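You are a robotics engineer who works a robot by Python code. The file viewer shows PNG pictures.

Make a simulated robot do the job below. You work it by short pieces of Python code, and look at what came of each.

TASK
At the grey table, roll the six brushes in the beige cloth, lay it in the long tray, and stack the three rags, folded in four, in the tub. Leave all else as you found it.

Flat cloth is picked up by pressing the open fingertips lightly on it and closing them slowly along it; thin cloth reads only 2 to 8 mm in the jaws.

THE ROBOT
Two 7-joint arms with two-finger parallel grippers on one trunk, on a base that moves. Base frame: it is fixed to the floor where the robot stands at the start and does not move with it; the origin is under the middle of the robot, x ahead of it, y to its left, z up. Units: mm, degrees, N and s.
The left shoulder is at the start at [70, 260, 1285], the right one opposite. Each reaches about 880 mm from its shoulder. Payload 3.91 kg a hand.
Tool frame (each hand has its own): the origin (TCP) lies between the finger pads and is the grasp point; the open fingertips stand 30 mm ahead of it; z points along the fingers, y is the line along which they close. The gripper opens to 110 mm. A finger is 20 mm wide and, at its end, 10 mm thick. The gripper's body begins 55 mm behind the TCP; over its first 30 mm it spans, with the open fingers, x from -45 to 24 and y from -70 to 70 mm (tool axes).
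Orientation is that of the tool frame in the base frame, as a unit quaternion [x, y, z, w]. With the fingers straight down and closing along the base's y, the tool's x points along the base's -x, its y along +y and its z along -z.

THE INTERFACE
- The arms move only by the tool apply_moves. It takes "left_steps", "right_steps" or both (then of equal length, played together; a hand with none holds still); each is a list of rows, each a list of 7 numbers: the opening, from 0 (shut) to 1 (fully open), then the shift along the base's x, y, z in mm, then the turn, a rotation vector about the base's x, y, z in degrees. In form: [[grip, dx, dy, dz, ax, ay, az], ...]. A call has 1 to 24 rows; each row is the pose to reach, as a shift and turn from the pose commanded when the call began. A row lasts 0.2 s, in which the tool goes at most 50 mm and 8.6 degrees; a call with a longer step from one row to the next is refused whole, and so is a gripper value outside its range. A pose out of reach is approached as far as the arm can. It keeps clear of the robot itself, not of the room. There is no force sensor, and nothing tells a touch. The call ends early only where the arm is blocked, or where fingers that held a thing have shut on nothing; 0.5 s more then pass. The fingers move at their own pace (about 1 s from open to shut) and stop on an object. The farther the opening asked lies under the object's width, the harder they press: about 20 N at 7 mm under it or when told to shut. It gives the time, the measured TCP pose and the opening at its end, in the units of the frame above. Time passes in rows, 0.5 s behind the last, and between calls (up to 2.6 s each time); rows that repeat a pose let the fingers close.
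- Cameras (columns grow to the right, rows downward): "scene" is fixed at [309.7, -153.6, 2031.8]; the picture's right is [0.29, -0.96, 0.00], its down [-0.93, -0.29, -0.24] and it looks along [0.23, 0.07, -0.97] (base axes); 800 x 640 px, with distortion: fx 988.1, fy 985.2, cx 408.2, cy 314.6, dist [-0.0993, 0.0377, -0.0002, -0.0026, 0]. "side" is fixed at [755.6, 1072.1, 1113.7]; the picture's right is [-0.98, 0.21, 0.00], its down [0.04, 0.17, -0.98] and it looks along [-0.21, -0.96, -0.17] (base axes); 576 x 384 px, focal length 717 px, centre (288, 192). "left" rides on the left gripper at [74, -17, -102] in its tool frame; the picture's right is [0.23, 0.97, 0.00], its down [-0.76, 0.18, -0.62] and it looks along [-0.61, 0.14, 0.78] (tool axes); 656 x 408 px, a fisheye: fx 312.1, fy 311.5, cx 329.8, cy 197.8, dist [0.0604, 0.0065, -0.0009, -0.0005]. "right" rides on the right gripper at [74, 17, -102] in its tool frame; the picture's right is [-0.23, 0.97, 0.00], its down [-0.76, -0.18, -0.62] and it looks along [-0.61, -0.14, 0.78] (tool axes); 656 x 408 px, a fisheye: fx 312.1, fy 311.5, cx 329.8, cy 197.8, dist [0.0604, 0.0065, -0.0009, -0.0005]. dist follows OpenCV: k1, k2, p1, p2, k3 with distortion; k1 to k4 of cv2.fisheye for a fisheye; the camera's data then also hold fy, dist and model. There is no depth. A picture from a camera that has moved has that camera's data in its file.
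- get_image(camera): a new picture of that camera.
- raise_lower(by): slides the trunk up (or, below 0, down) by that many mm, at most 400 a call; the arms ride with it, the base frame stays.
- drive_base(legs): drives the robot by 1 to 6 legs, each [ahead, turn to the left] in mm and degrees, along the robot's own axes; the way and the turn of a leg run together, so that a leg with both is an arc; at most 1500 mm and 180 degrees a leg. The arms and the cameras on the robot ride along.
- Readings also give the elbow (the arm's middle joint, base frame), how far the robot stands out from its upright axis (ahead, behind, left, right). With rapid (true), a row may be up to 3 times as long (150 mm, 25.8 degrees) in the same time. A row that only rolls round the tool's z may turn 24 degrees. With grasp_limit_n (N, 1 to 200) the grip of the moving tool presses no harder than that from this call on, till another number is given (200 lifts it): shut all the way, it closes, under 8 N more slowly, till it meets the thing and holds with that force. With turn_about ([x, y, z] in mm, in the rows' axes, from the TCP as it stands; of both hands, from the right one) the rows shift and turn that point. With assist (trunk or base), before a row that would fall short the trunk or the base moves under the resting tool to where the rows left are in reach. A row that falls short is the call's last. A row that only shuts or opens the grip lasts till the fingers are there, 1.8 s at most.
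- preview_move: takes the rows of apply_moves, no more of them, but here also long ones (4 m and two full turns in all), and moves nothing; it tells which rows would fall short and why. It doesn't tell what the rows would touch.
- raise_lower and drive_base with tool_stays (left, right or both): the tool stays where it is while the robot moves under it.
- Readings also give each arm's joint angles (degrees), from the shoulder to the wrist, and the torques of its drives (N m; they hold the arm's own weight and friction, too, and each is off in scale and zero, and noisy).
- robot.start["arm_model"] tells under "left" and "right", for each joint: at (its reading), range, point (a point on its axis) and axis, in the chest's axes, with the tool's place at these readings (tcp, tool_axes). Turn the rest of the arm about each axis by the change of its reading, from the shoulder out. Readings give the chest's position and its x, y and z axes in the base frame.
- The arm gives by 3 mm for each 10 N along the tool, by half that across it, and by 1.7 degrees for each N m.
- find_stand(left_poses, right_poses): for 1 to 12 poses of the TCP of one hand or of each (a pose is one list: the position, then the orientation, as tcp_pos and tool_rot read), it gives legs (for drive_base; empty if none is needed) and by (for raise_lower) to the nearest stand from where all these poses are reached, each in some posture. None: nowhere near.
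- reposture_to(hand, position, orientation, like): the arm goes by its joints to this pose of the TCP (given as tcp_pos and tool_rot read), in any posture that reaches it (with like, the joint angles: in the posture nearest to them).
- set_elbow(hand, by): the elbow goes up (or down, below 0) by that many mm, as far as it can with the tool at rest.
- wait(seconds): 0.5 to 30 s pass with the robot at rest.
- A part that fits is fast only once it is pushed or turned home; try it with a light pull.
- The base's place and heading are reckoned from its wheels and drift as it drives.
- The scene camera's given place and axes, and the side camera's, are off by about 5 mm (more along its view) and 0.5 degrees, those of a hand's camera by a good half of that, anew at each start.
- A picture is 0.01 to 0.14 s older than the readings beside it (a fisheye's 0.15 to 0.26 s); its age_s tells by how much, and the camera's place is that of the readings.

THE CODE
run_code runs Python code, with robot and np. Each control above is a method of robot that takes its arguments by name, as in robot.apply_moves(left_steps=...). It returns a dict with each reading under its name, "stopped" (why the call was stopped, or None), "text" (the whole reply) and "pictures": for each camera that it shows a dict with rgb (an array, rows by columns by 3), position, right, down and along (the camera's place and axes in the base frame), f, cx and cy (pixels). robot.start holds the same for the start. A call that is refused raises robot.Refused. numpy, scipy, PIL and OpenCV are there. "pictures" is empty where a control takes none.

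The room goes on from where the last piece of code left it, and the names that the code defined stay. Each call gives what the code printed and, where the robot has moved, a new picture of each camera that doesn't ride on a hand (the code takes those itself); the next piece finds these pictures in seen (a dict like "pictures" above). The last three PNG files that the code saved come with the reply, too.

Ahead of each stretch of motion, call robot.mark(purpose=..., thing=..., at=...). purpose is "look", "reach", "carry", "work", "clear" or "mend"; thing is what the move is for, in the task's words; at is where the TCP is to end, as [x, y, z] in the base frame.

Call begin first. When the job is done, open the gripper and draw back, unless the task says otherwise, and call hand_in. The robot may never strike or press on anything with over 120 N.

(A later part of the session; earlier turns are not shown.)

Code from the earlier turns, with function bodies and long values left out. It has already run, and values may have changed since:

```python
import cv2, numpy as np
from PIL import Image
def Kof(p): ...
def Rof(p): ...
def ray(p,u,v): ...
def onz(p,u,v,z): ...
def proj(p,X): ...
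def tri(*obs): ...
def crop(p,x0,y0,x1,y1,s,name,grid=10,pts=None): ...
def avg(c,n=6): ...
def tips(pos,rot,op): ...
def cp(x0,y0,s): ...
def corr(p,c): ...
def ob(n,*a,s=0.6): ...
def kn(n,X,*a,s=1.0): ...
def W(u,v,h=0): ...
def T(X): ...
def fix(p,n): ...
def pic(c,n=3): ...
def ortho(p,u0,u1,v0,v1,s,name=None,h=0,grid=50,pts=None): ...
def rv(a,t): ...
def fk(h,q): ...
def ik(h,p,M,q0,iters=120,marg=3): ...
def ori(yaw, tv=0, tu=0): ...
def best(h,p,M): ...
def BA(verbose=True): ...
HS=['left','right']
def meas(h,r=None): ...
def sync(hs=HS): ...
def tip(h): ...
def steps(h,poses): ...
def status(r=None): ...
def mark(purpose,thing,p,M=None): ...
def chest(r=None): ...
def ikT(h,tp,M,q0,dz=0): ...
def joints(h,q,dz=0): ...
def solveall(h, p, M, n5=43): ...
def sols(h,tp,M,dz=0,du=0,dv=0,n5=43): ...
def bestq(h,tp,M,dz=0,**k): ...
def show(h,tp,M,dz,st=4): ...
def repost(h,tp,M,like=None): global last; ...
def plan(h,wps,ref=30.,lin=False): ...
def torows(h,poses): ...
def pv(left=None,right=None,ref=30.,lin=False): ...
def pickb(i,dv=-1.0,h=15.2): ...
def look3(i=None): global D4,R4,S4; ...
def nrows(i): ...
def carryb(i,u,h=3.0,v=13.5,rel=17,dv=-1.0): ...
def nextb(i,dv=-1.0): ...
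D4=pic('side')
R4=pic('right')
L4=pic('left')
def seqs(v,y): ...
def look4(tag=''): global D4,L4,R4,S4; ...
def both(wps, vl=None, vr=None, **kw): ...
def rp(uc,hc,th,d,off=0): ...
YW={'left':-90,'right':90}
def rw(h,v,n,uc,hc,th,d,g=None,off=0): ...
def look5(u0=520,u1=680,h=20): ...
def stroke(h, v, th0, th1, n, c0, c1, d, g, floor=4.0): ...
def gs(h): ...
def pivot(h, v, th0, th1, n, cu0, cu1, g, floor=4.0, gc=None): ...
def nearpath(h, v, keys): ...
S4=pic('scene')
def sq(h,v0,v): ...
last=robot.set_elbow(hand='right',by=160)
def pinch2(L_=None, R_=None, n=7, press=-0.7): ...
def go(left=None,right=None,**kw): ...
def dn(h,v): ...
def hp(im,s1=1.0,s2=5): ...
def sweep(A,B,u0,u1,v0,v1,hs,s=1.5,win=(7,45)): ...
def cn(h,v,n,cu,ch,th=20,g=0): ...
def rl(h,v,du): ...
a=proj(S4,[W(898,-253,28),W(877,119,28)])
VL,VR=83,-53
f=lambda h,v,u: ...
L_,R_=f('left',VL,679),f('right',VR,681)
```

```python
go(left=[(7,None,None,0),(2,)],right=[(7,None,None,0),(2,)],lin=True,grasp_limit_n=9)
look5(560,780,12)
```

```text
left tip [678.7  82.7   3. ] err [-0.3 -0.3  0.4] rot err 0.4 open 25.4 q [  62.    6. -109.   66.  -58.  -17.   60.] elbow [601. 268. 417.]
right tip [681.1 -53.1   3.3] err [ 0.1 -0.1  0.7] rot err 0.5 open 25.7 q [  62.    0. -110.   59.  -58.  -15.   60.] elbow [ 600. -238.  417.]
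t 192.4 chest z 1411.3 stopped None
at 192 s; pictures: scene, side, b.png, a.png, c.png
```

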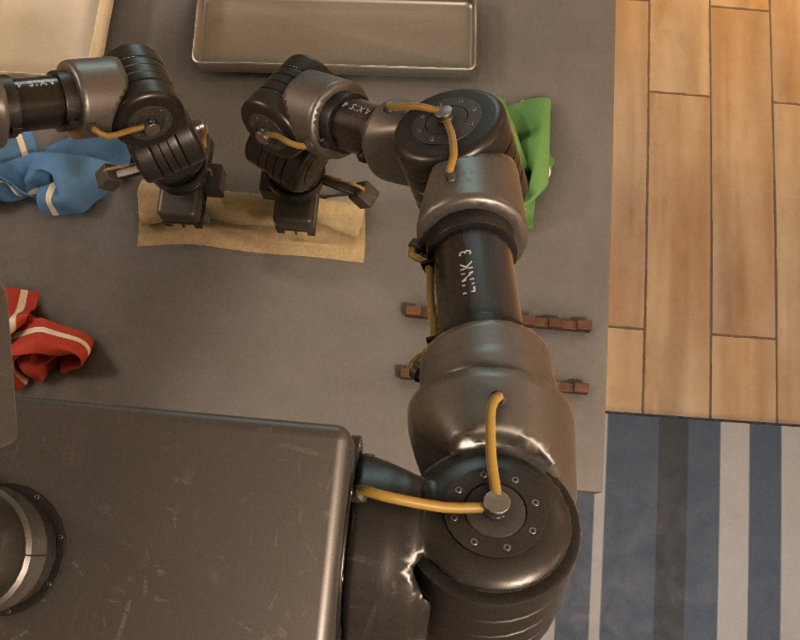

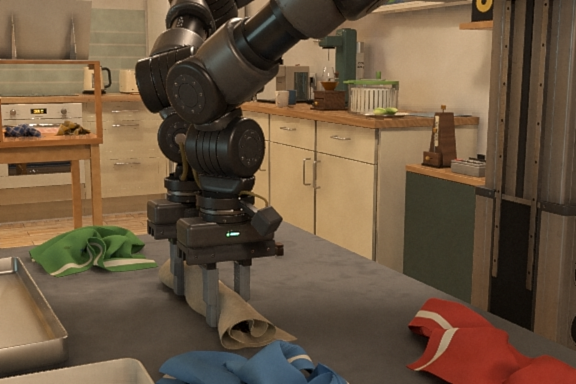

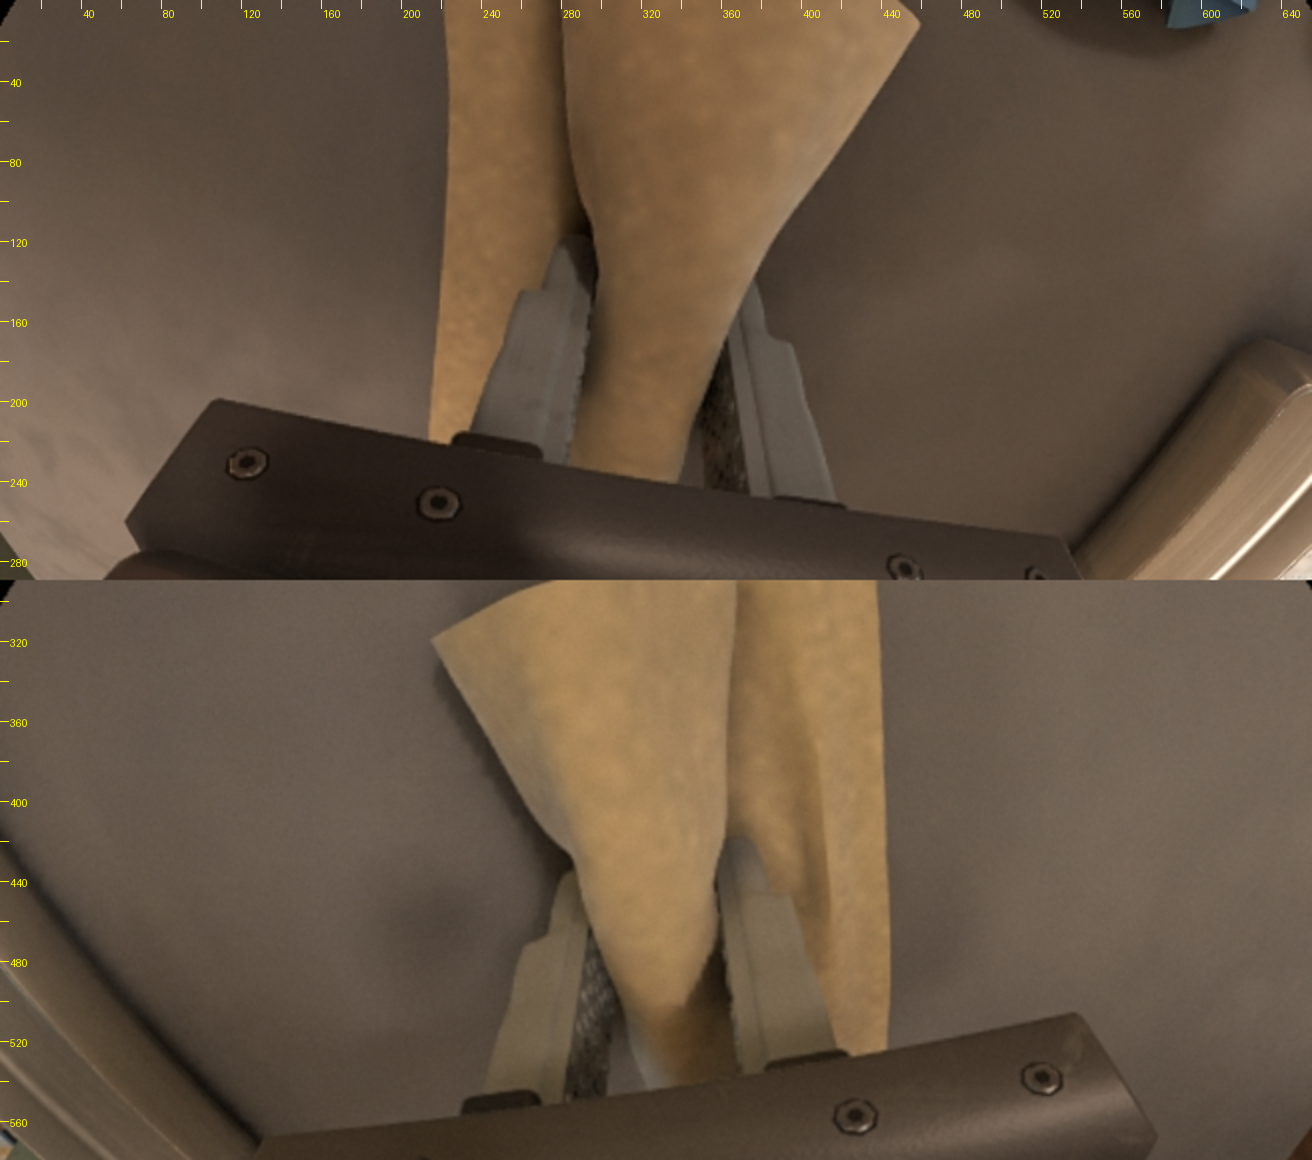

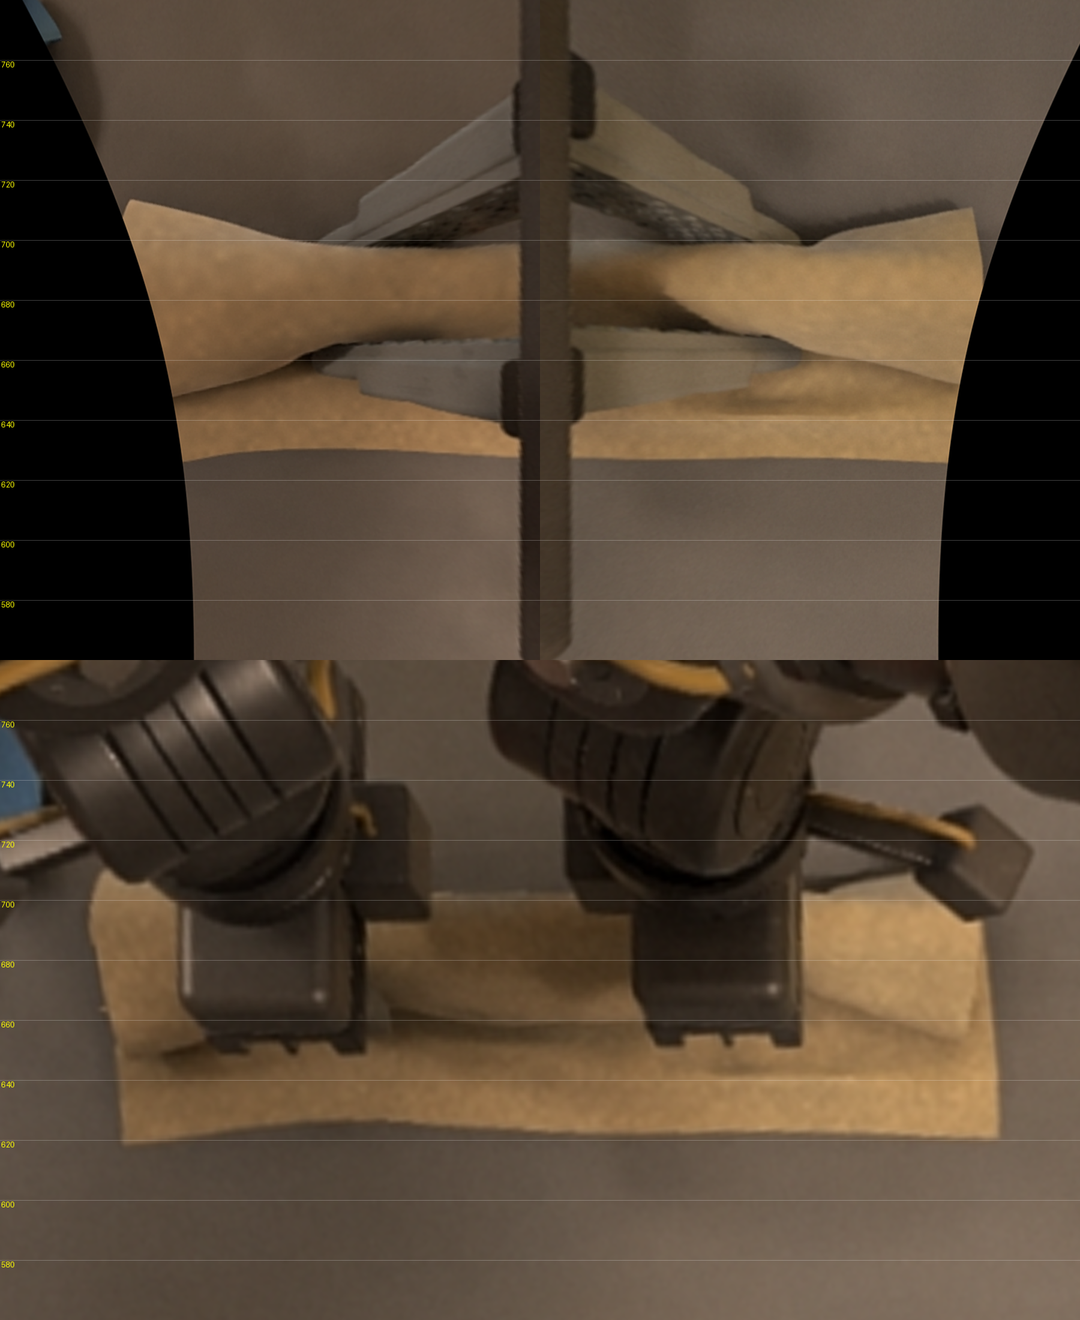

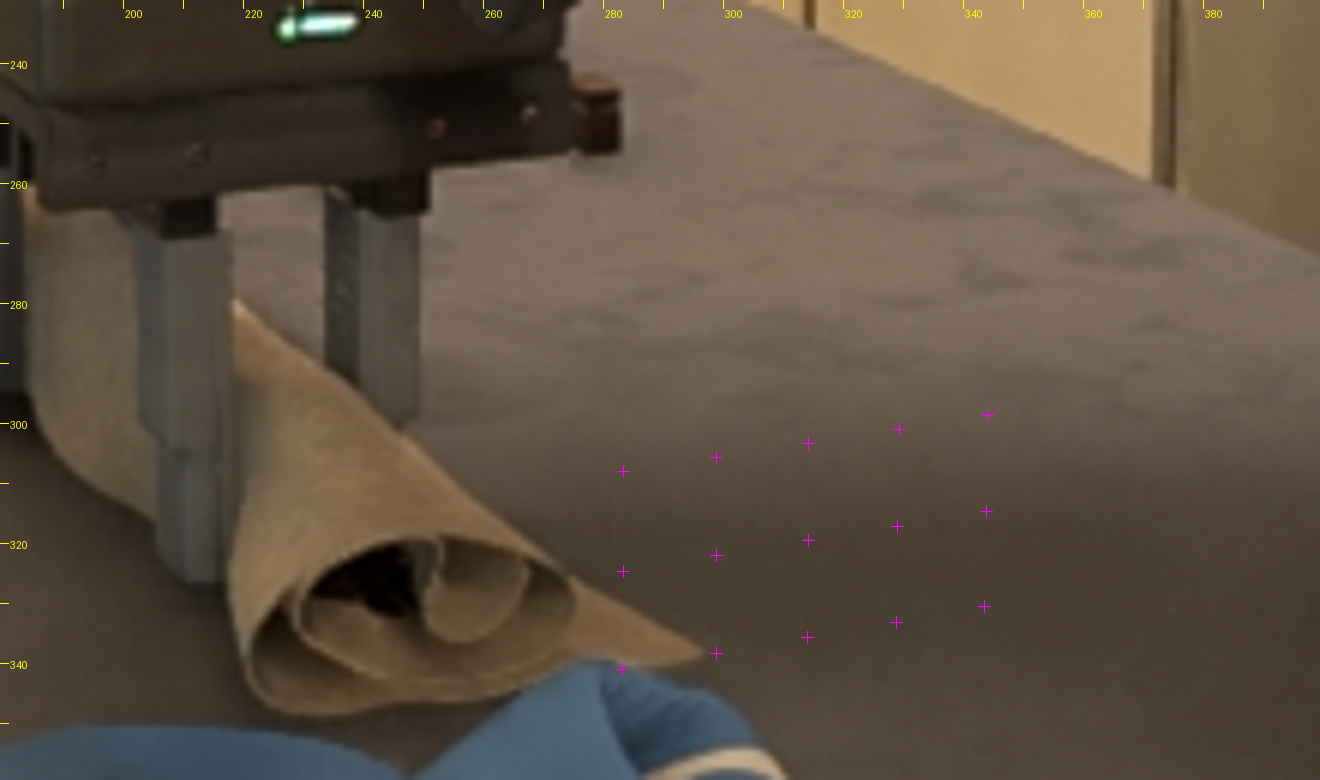

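```python
TA=3.35
def tr(a,b,h):
    t=np.radians(TA);return [943+a*np.cos(t)-b*np.sin(t),-65+a*np.sin(t)+b*np.cos(t),h]
def oz(yaw,tv,az): return rv([0,0,1],np.radians(az))@ori(yaw,tv)
Bh={'left':68,'right':-68}
def cw(h):
    p=tip(h)
    return [(3,[p[0]-3,p[1],28],None,0),(3,[p[0]+15,p[1]-4,85],oz(YW[h],6,0.3),0),(9,tr(-47,Bh[h],180),oz(YW[h],40,2.5),0)]
mark('carry','the rolled cloth with the brushes',tr(8,68,21),oz(-90,40,2.5))
L_,R_=cw('left'),cw('right')
if pv(left=L_,right=R_):
    go(left=L_,right=R_)
    look4(); crop(D4,0,60,260,340,4,'c.png')
```

```text
left 15 rows; max step 34.5 mm 3.8 deg
right 15 rows; max step 35.5 mm 3.8 deg
every row is in reach
left tip [891.6  -0.4 178.9] err [-0.5 -0.5 -1.1] rot err 0.2 open 17.6 q [  77.   -4. -111.   61.  -50.  -39.   63.] elbow [635. 200. 509.]
right tip [ 899.8 -136.1  179.4] err [-0.2 -0.5 -0.6] rot err 0.5 open 17.9 q [  79.   16. -114.   78.  -37.  -38.   50.] elbow [ 633. -344.  524.]
t 196.7 chest z 1410.9 stopped None
at 197 s; pictures: scene, side, b.png, c.png
```

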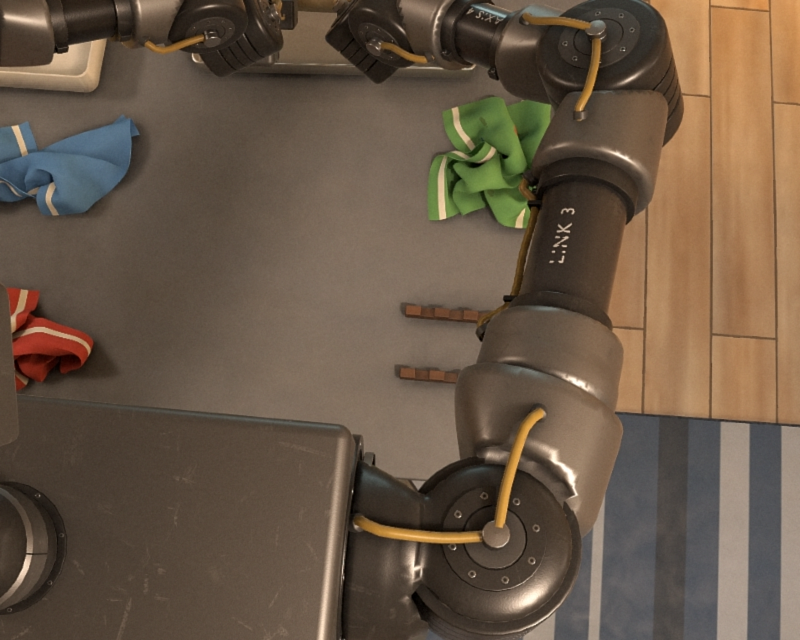

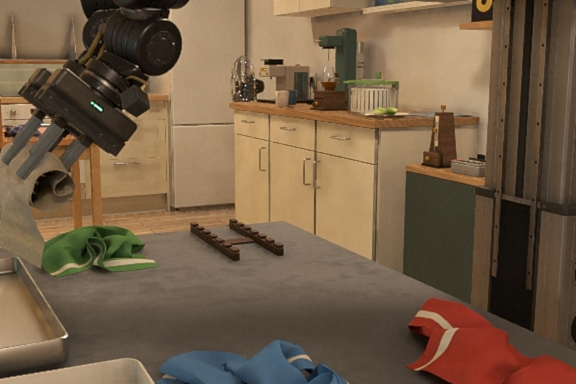

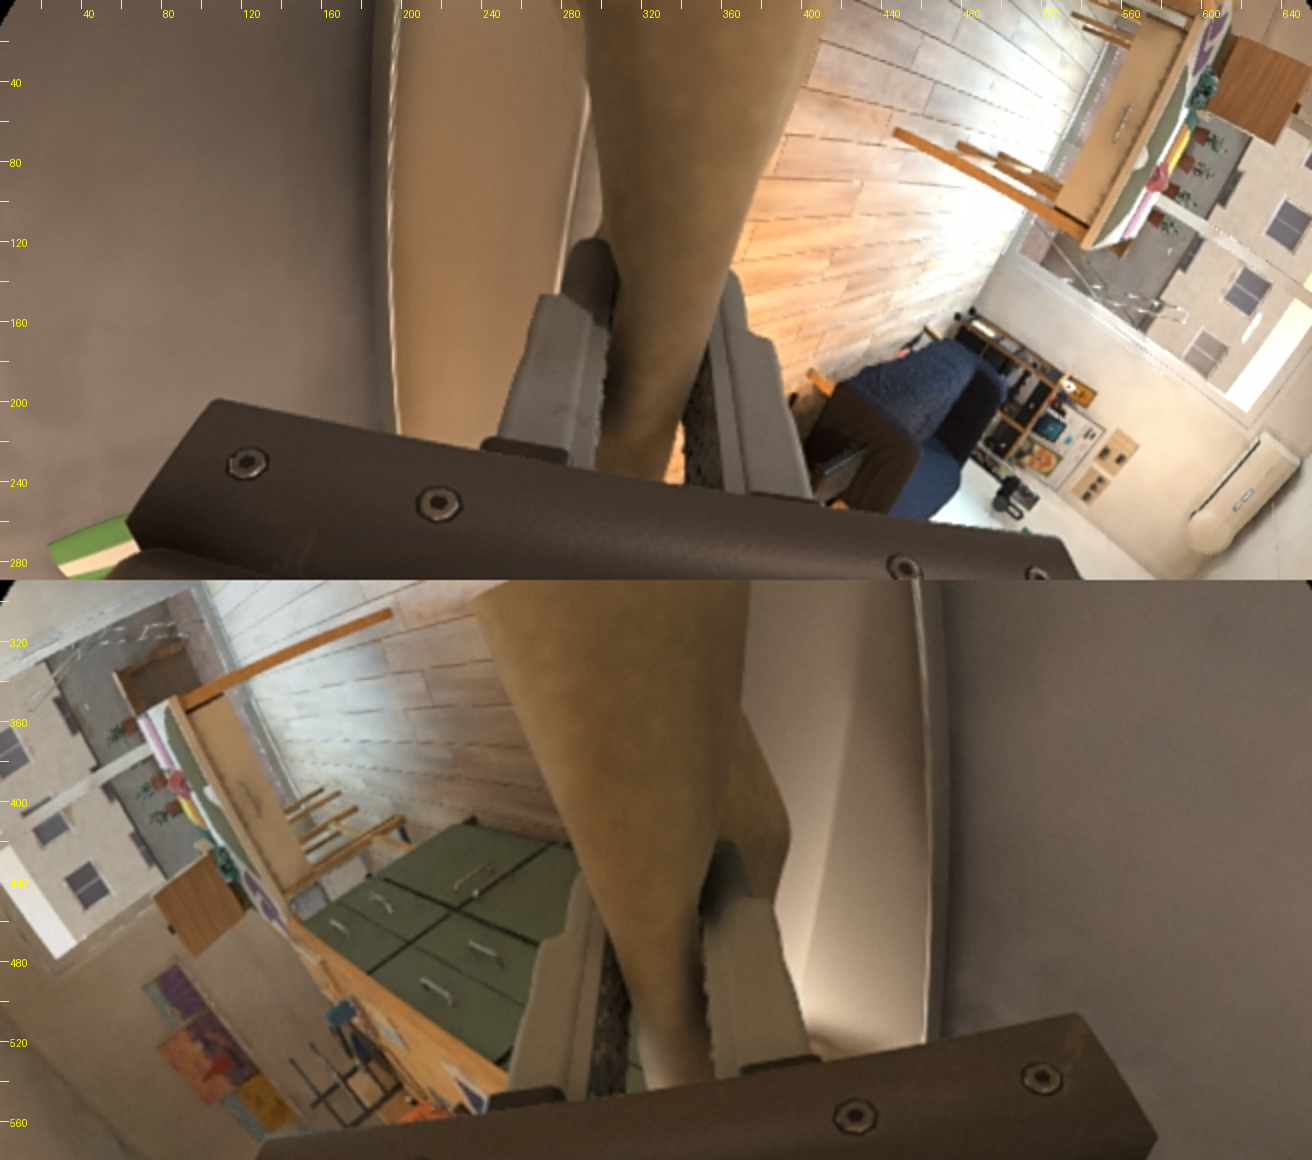

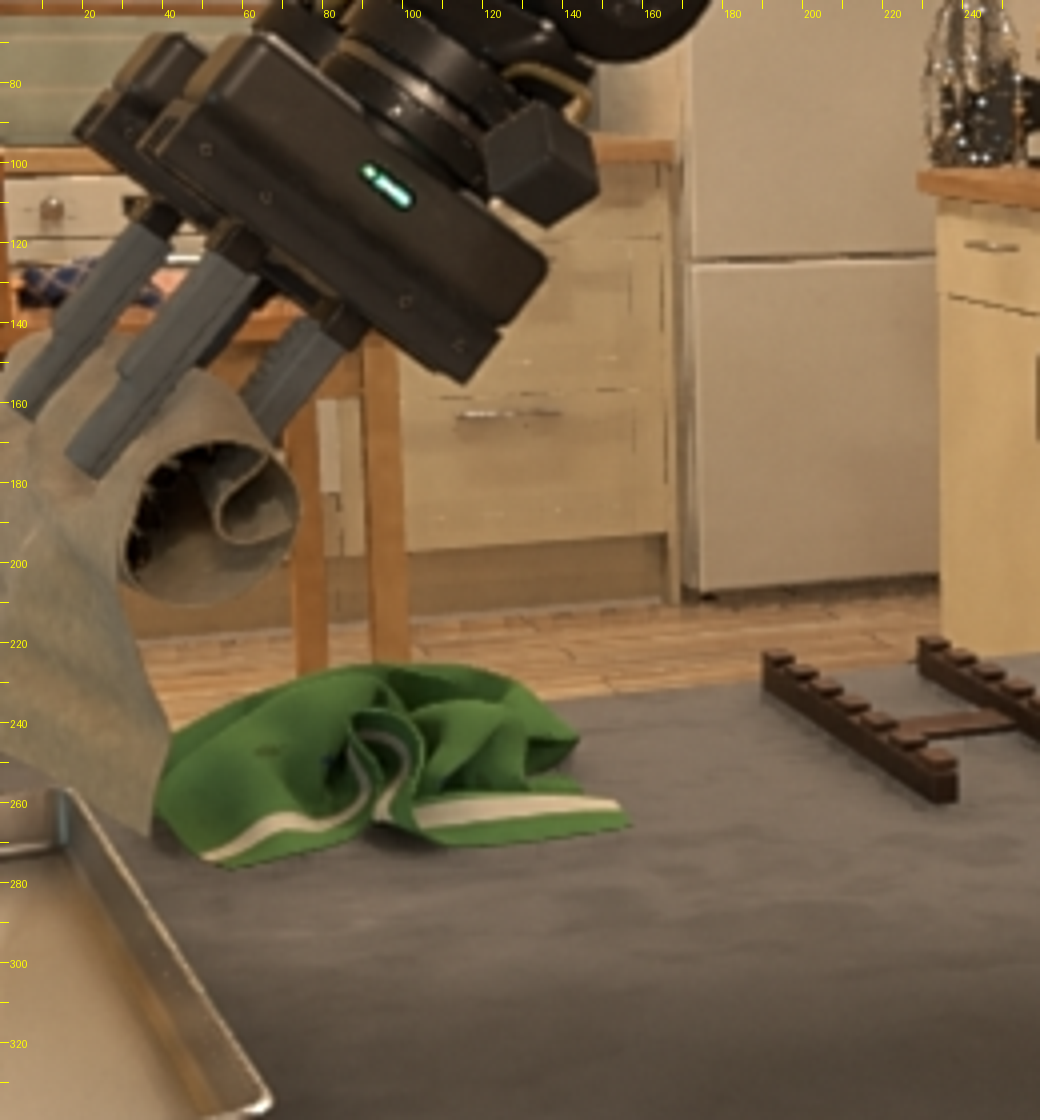

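```python
D4=pic('side')
def onv(p,x,y,v):
    o,d=ray(p,x,y);o_=T(o);d_=T(o+d)-o_;return o_+d_*(v-o_[1])/d_[1]
for q in[(37,269),(42,243),(29,195),(50,211),(74,187),(52,169)]: print(q,onv(D4,*q,80).round(1))
print(tr(-59.5,150,30),tr(-59.5,0,30))
crop(D4,0,130,120,350,5,'c.png',pts=proj(D4,[W(*tr(-40,b,100)) for b in(150,100,50,0,-50)]))
```

```text
(37, 269) [897.5  80.   95.9]
(42, 243) [890.8  80.  124.3]
(29, 195) [901.   80.  178.1]
(50, 211) [880.6  80.  159. ]
(74, 187) [854.1  80.  183.5]
(52, 169) [876.1  80.  204.7]
[np.float64(874.8363900800589), np.float64(81.26678461866214), 30] [np.float64(883.6016734577959), np.float64(-68.47689573983567), 30]
at 198 s; pictures: c.png
```

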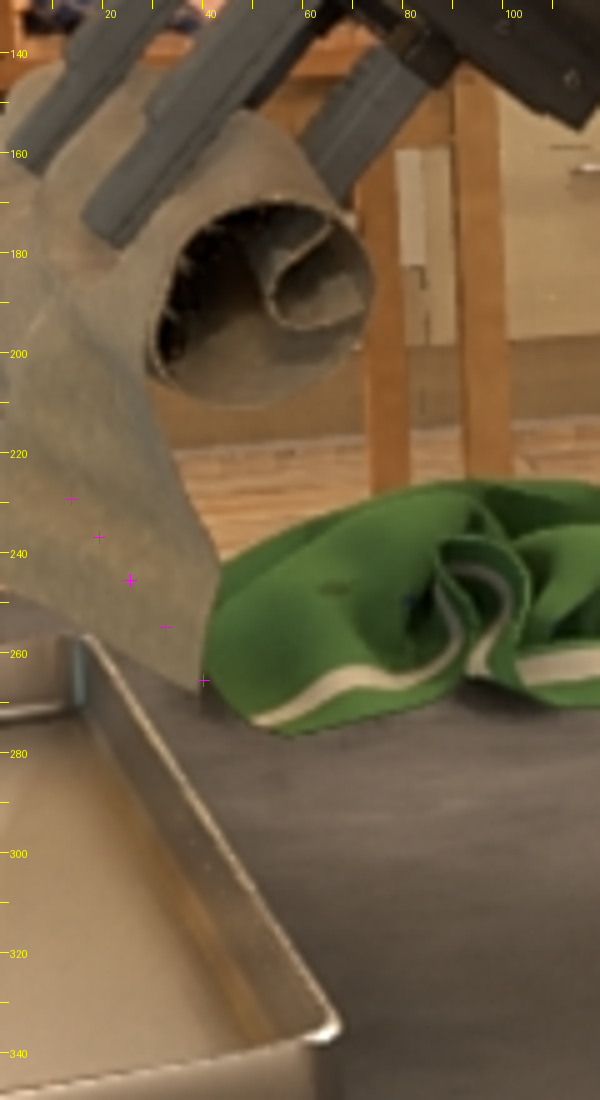

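```python
def trunk(by,**kw):
    global last
    last=robot.raise_lower(by=by,**kw); sync(); print(last['stopped']); status()
trunk(-91)
f=lambda h:[(2,tr(-33,Bh[h],81),oz(YW[h],40,2.5),0),(2,tr(-13,Bh[h],68),None,0),(2,tr(6,Bh[h],49),None,0),(2,tr(15,Bh[h],31),None,0),(2,tr(17,Bh[h],22),oz(YW[h],42,2.5),0)]
L_,R_=f('left'),f('right')
if pv(left=L_,right=R_):
    go(left=L_,right=R_)
look4(); crop(D4,0,160,160,384,5,'c.png')
```

```text
None
left tip [891.6  -0.4  88.8] err [0. 0. 0.] rot err 0.0 open 17.6 q [  77.   -4. -112.   61.  -50.  -38.   64.] elbow [636. 198. 420.]
right tip [ 899.4 -136.4   89.6] err [0. 0. 0.] rot err 0.0 open 17.6 q [  80.   16. -114.   78.  -37.  -38.   51.] elbow [ 634. -345.  434.]
t 199.6 chest z 1319.2 stopped None
left 10 rows; max step 13.8 mm 1.0 deg
right 10 rows; max step 13.8 mm 1.0 deg
every row is in reach
left tip [954.2   4.7  23.8] err [-1.8  0.8  1.8] rot err 0.5 open 17.2 q [  65.  -17. -117.   17.  -30.  -20.   42.] elbow [586. 117. 350.]
right tip [ 964.4 -131.    23.6] err [0.4 0.8 1.6] rot err 0.2 open 17.6 q [  70.    6. -117.   46.  -24.  -24.   38.] elbow [ 624. -276.  373.]
t 202.2 chest z 1319.3 stopped None
at 202 s; pictures: scene, side, b.png, c.png
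```

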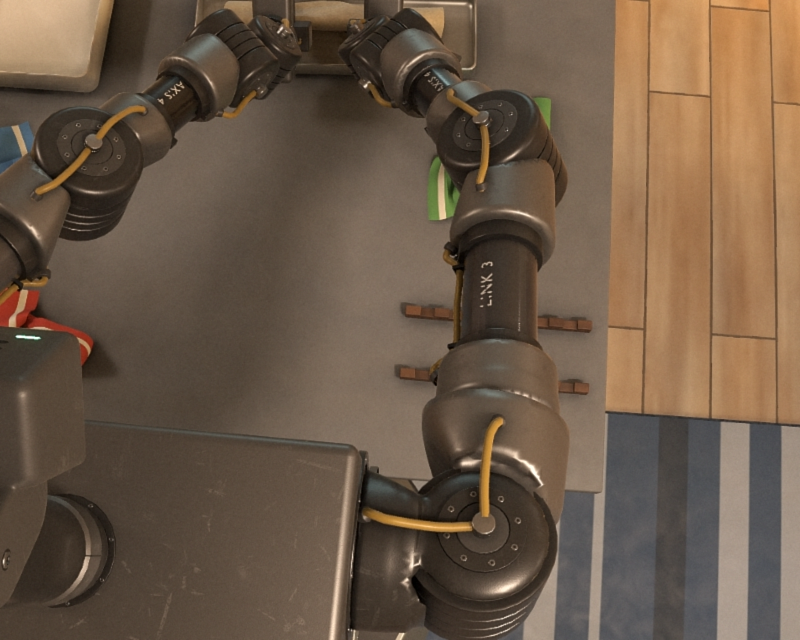

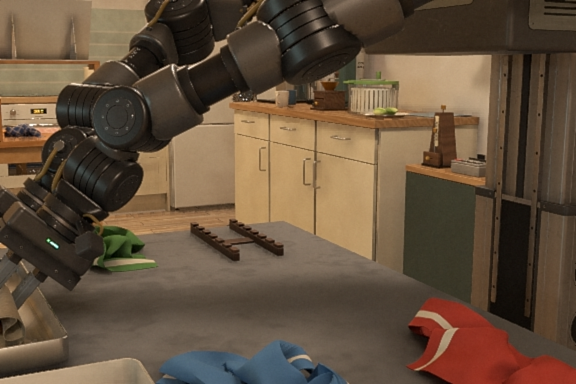

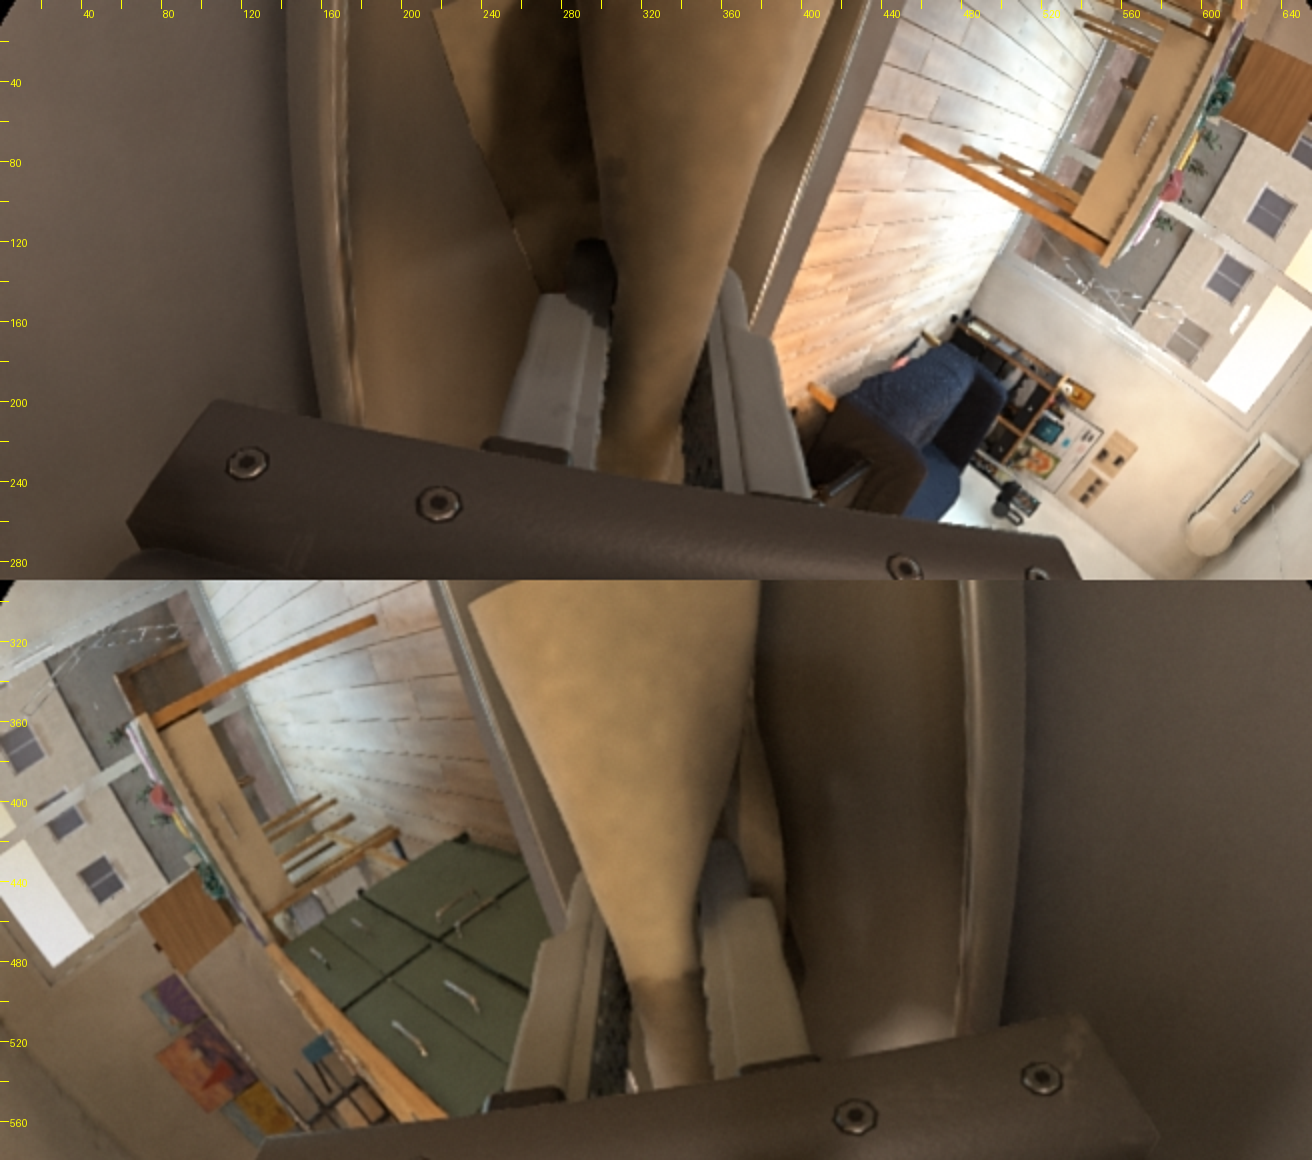

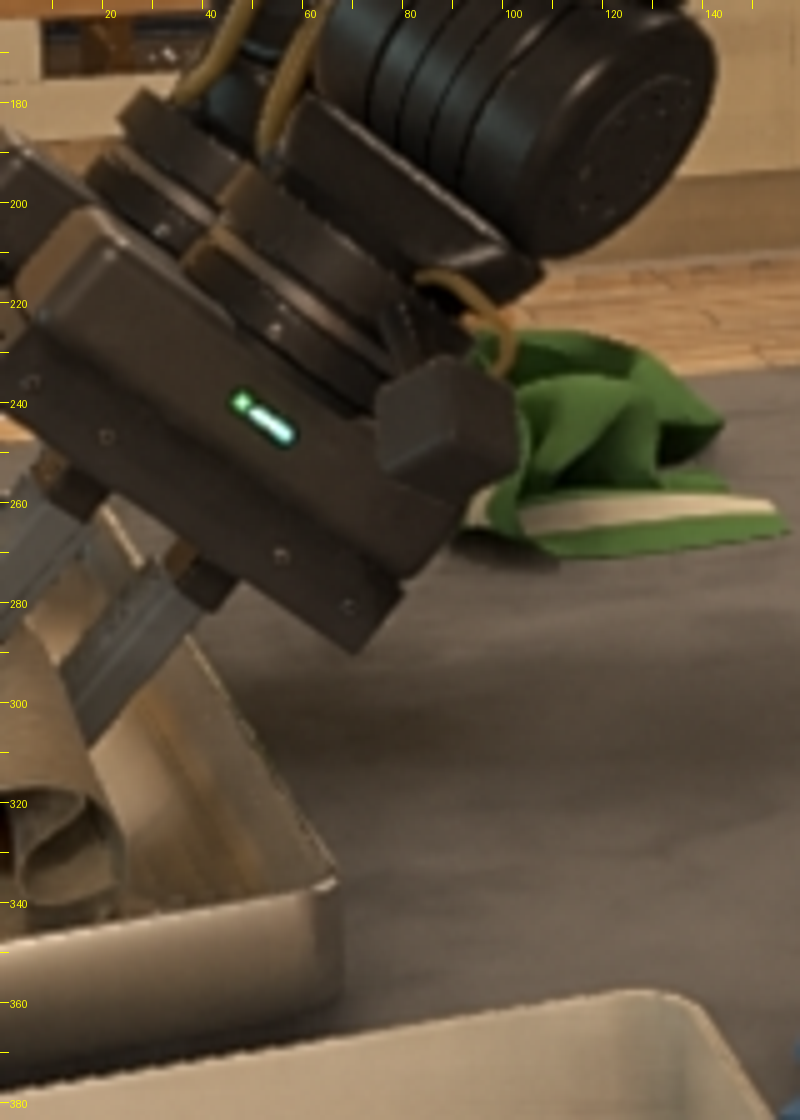

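```python
for h in HS: gs(h)
mark('clear','the rolled cloth with the brushes',tr(-75,90,150),oz(-90,35,2.5))
def rel(h):
    b=Bh[h];M=oz(YW[h],42,2.5)
    return [(3,tr(17,b,28),M,32),(3,tr(4,b,37),M,44),(3,tr(-25,b,62),M,48),(4,tr(-75,b*1.3,150),oz(YW[h],35,2.5),48)]
L_,R_=rel('left'),rel('right')
if pv(left=L_,right=R_):
    go(left=L_,right=R_)
look4(); crop(D4,0,240,120,384,6,'c.png')
im=np.vstack([ortho(p,860,1030,-270,140,3,h=12) for p in(L4,R4,S4)]);Image.fromarray(im).save('a.png')
```

```text
left 13 rows; max step 32.5 mm 1.8 deg
right 13 rows; max step 32.5 mm 1.8 deg
every row is in reach
left tip [862.7  19.2 149.8] err [-0.2  0.3 -0.2] rot err 0.4 open 48.4 q [ 79.   3. -96.  74. -68. -42.  68.] elbow [644. 243. 440.]
right tip [ 873.8 -156.9  149.3] err [ 0.5  0.7 -0.7] rot err 0.2 open 46.8 q [  86.   21. -109.   88.  -52.  -34.   59.] elbow [ 632. -375.  480.]
t 206.0 chest z 1321.0 stopped None
at 206 s; pictures: scene, side, b.png, c.png, a.png
```

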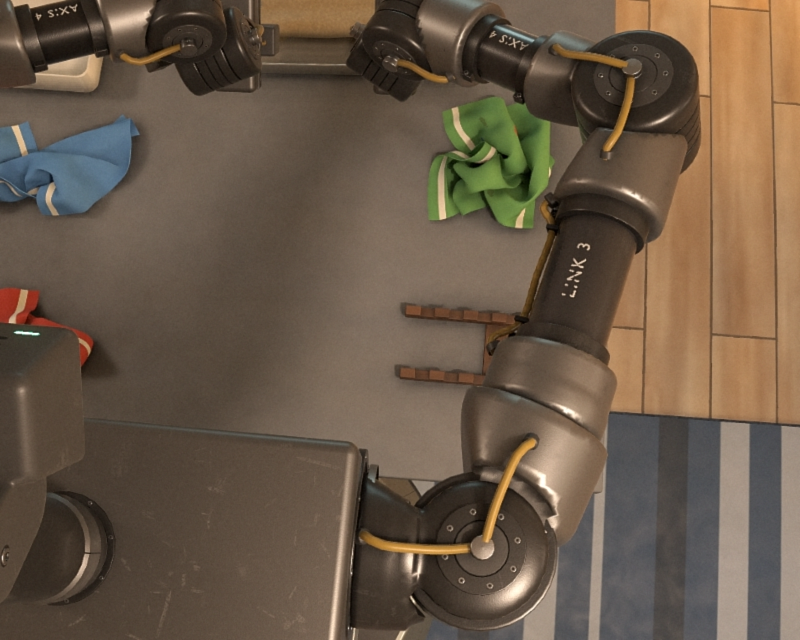

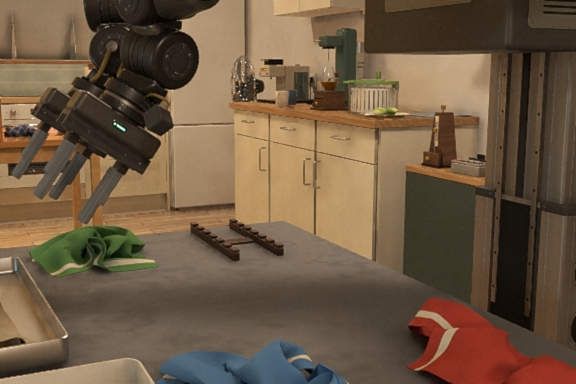

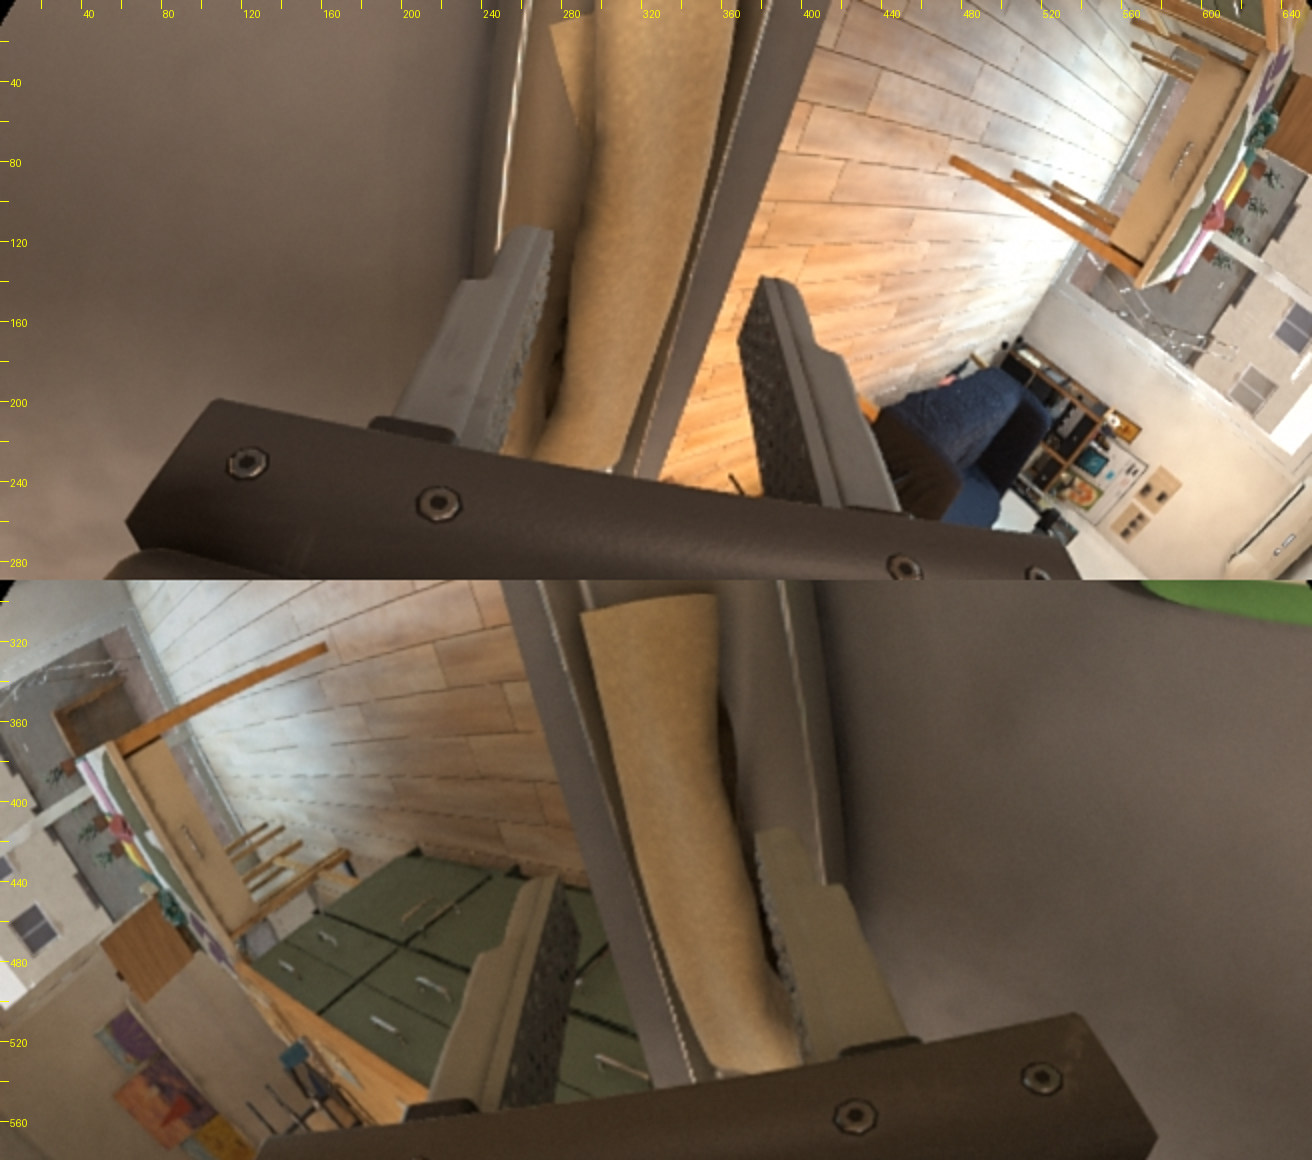

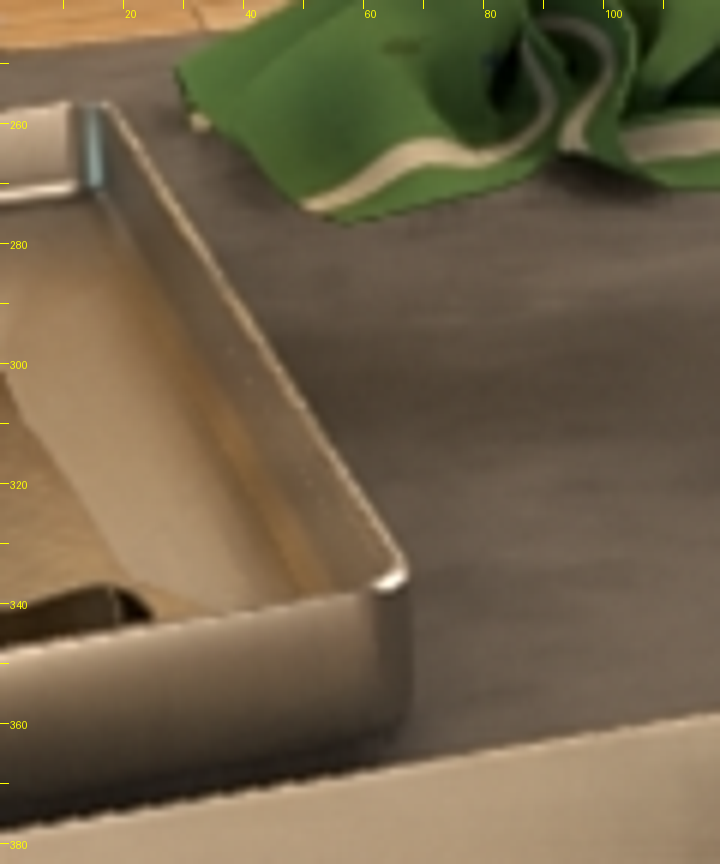

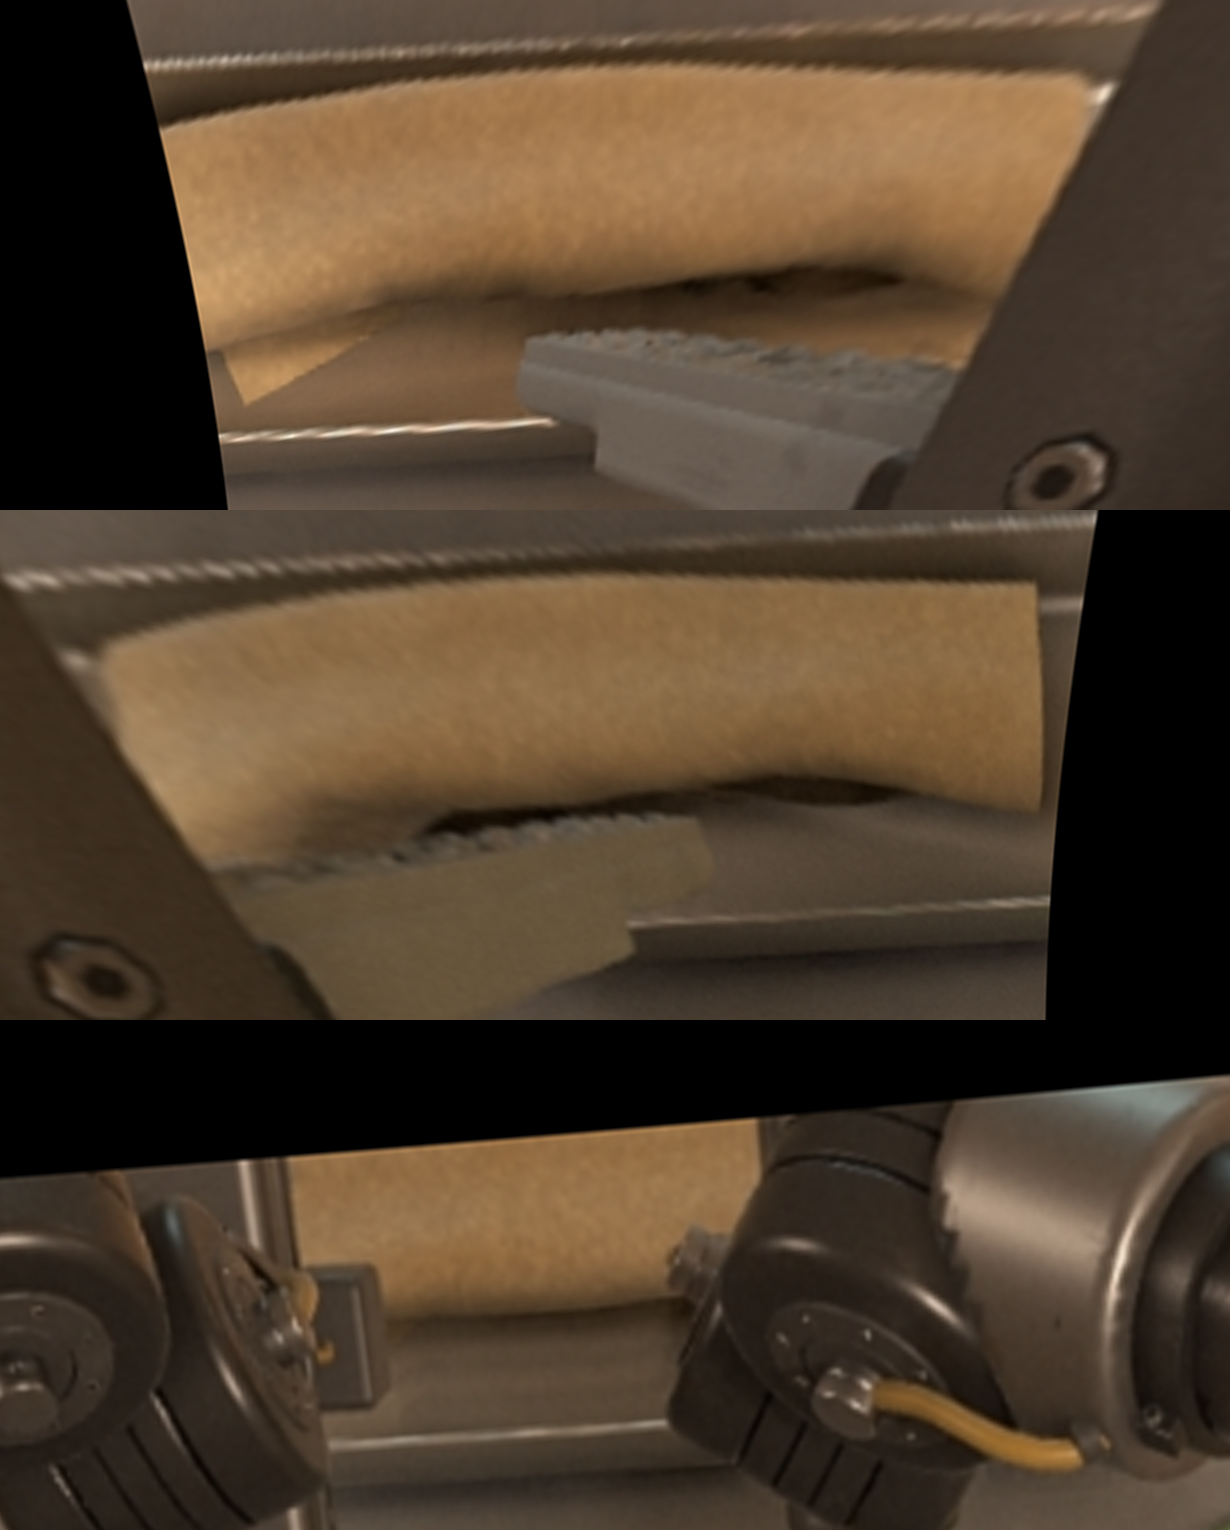

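```python
S5=pic('scene',5);D5=pic('side',5)
ortho(S5,660,900,-400,-180,5,'a.png',h=3,grid=20)
ortho(S5,400,840,150,440,3,'b.png',h=3,grid=20)
crop(D5,140,280,576,384,3,'c.png')
print(last['text'])
```

```text
t: 206.0
left_tcp_pos: [821.0, 202.5, 974.3]
left_tool_rot: [0.581, 0.755, 0.24, 0.185]
left_opening: 48.4
left_joint angles: [79.0, 2.9, -95.8, 74.3, -68.1, -42.3, 67.9]
left_joint torques: [24.53, -1.87, 7.63, 1.83, 0.34, -0.62, 0.0]
left_elbow: [575.0, 378.0, 1240.1]
right_tcp_pos: [870.4, 33.0, 973.9]
right_tool_rot: [0.758, -0.579, 0.183, -0.238]
right_opening: 46.8
right_joint angles: [86.0, 21.2, -108.8, 88.3, -52.3, -34.3, 58.7]
right_joint torques: [35.32, -1.07, 4.79, 1.03, 0.64, -0.32, 0.14]
right_elbow: [699.0, -228.0, 1280.0]
left joints allow a turn about the tool's z of: [270.0, -280.0]
right joints allow a turn about the tool's z of: [320.0, -250.0]
trunk travel left (down, up): [-824.0, 116.0]
robot x, y, heading: [197.8, 38.1, 12.7]
stands out: [700.0, 280.0, 320.0, 450.0]
chest position: [198.2, 38.8, 1321.0]
chest axes: [[0.9762, 0.217, -0.0005], [-0.217, 0.9762, 0.0001], [0.0005, 0.0, 1.0]]
at 206 s; pictures: a.png, b.png, c.png
```

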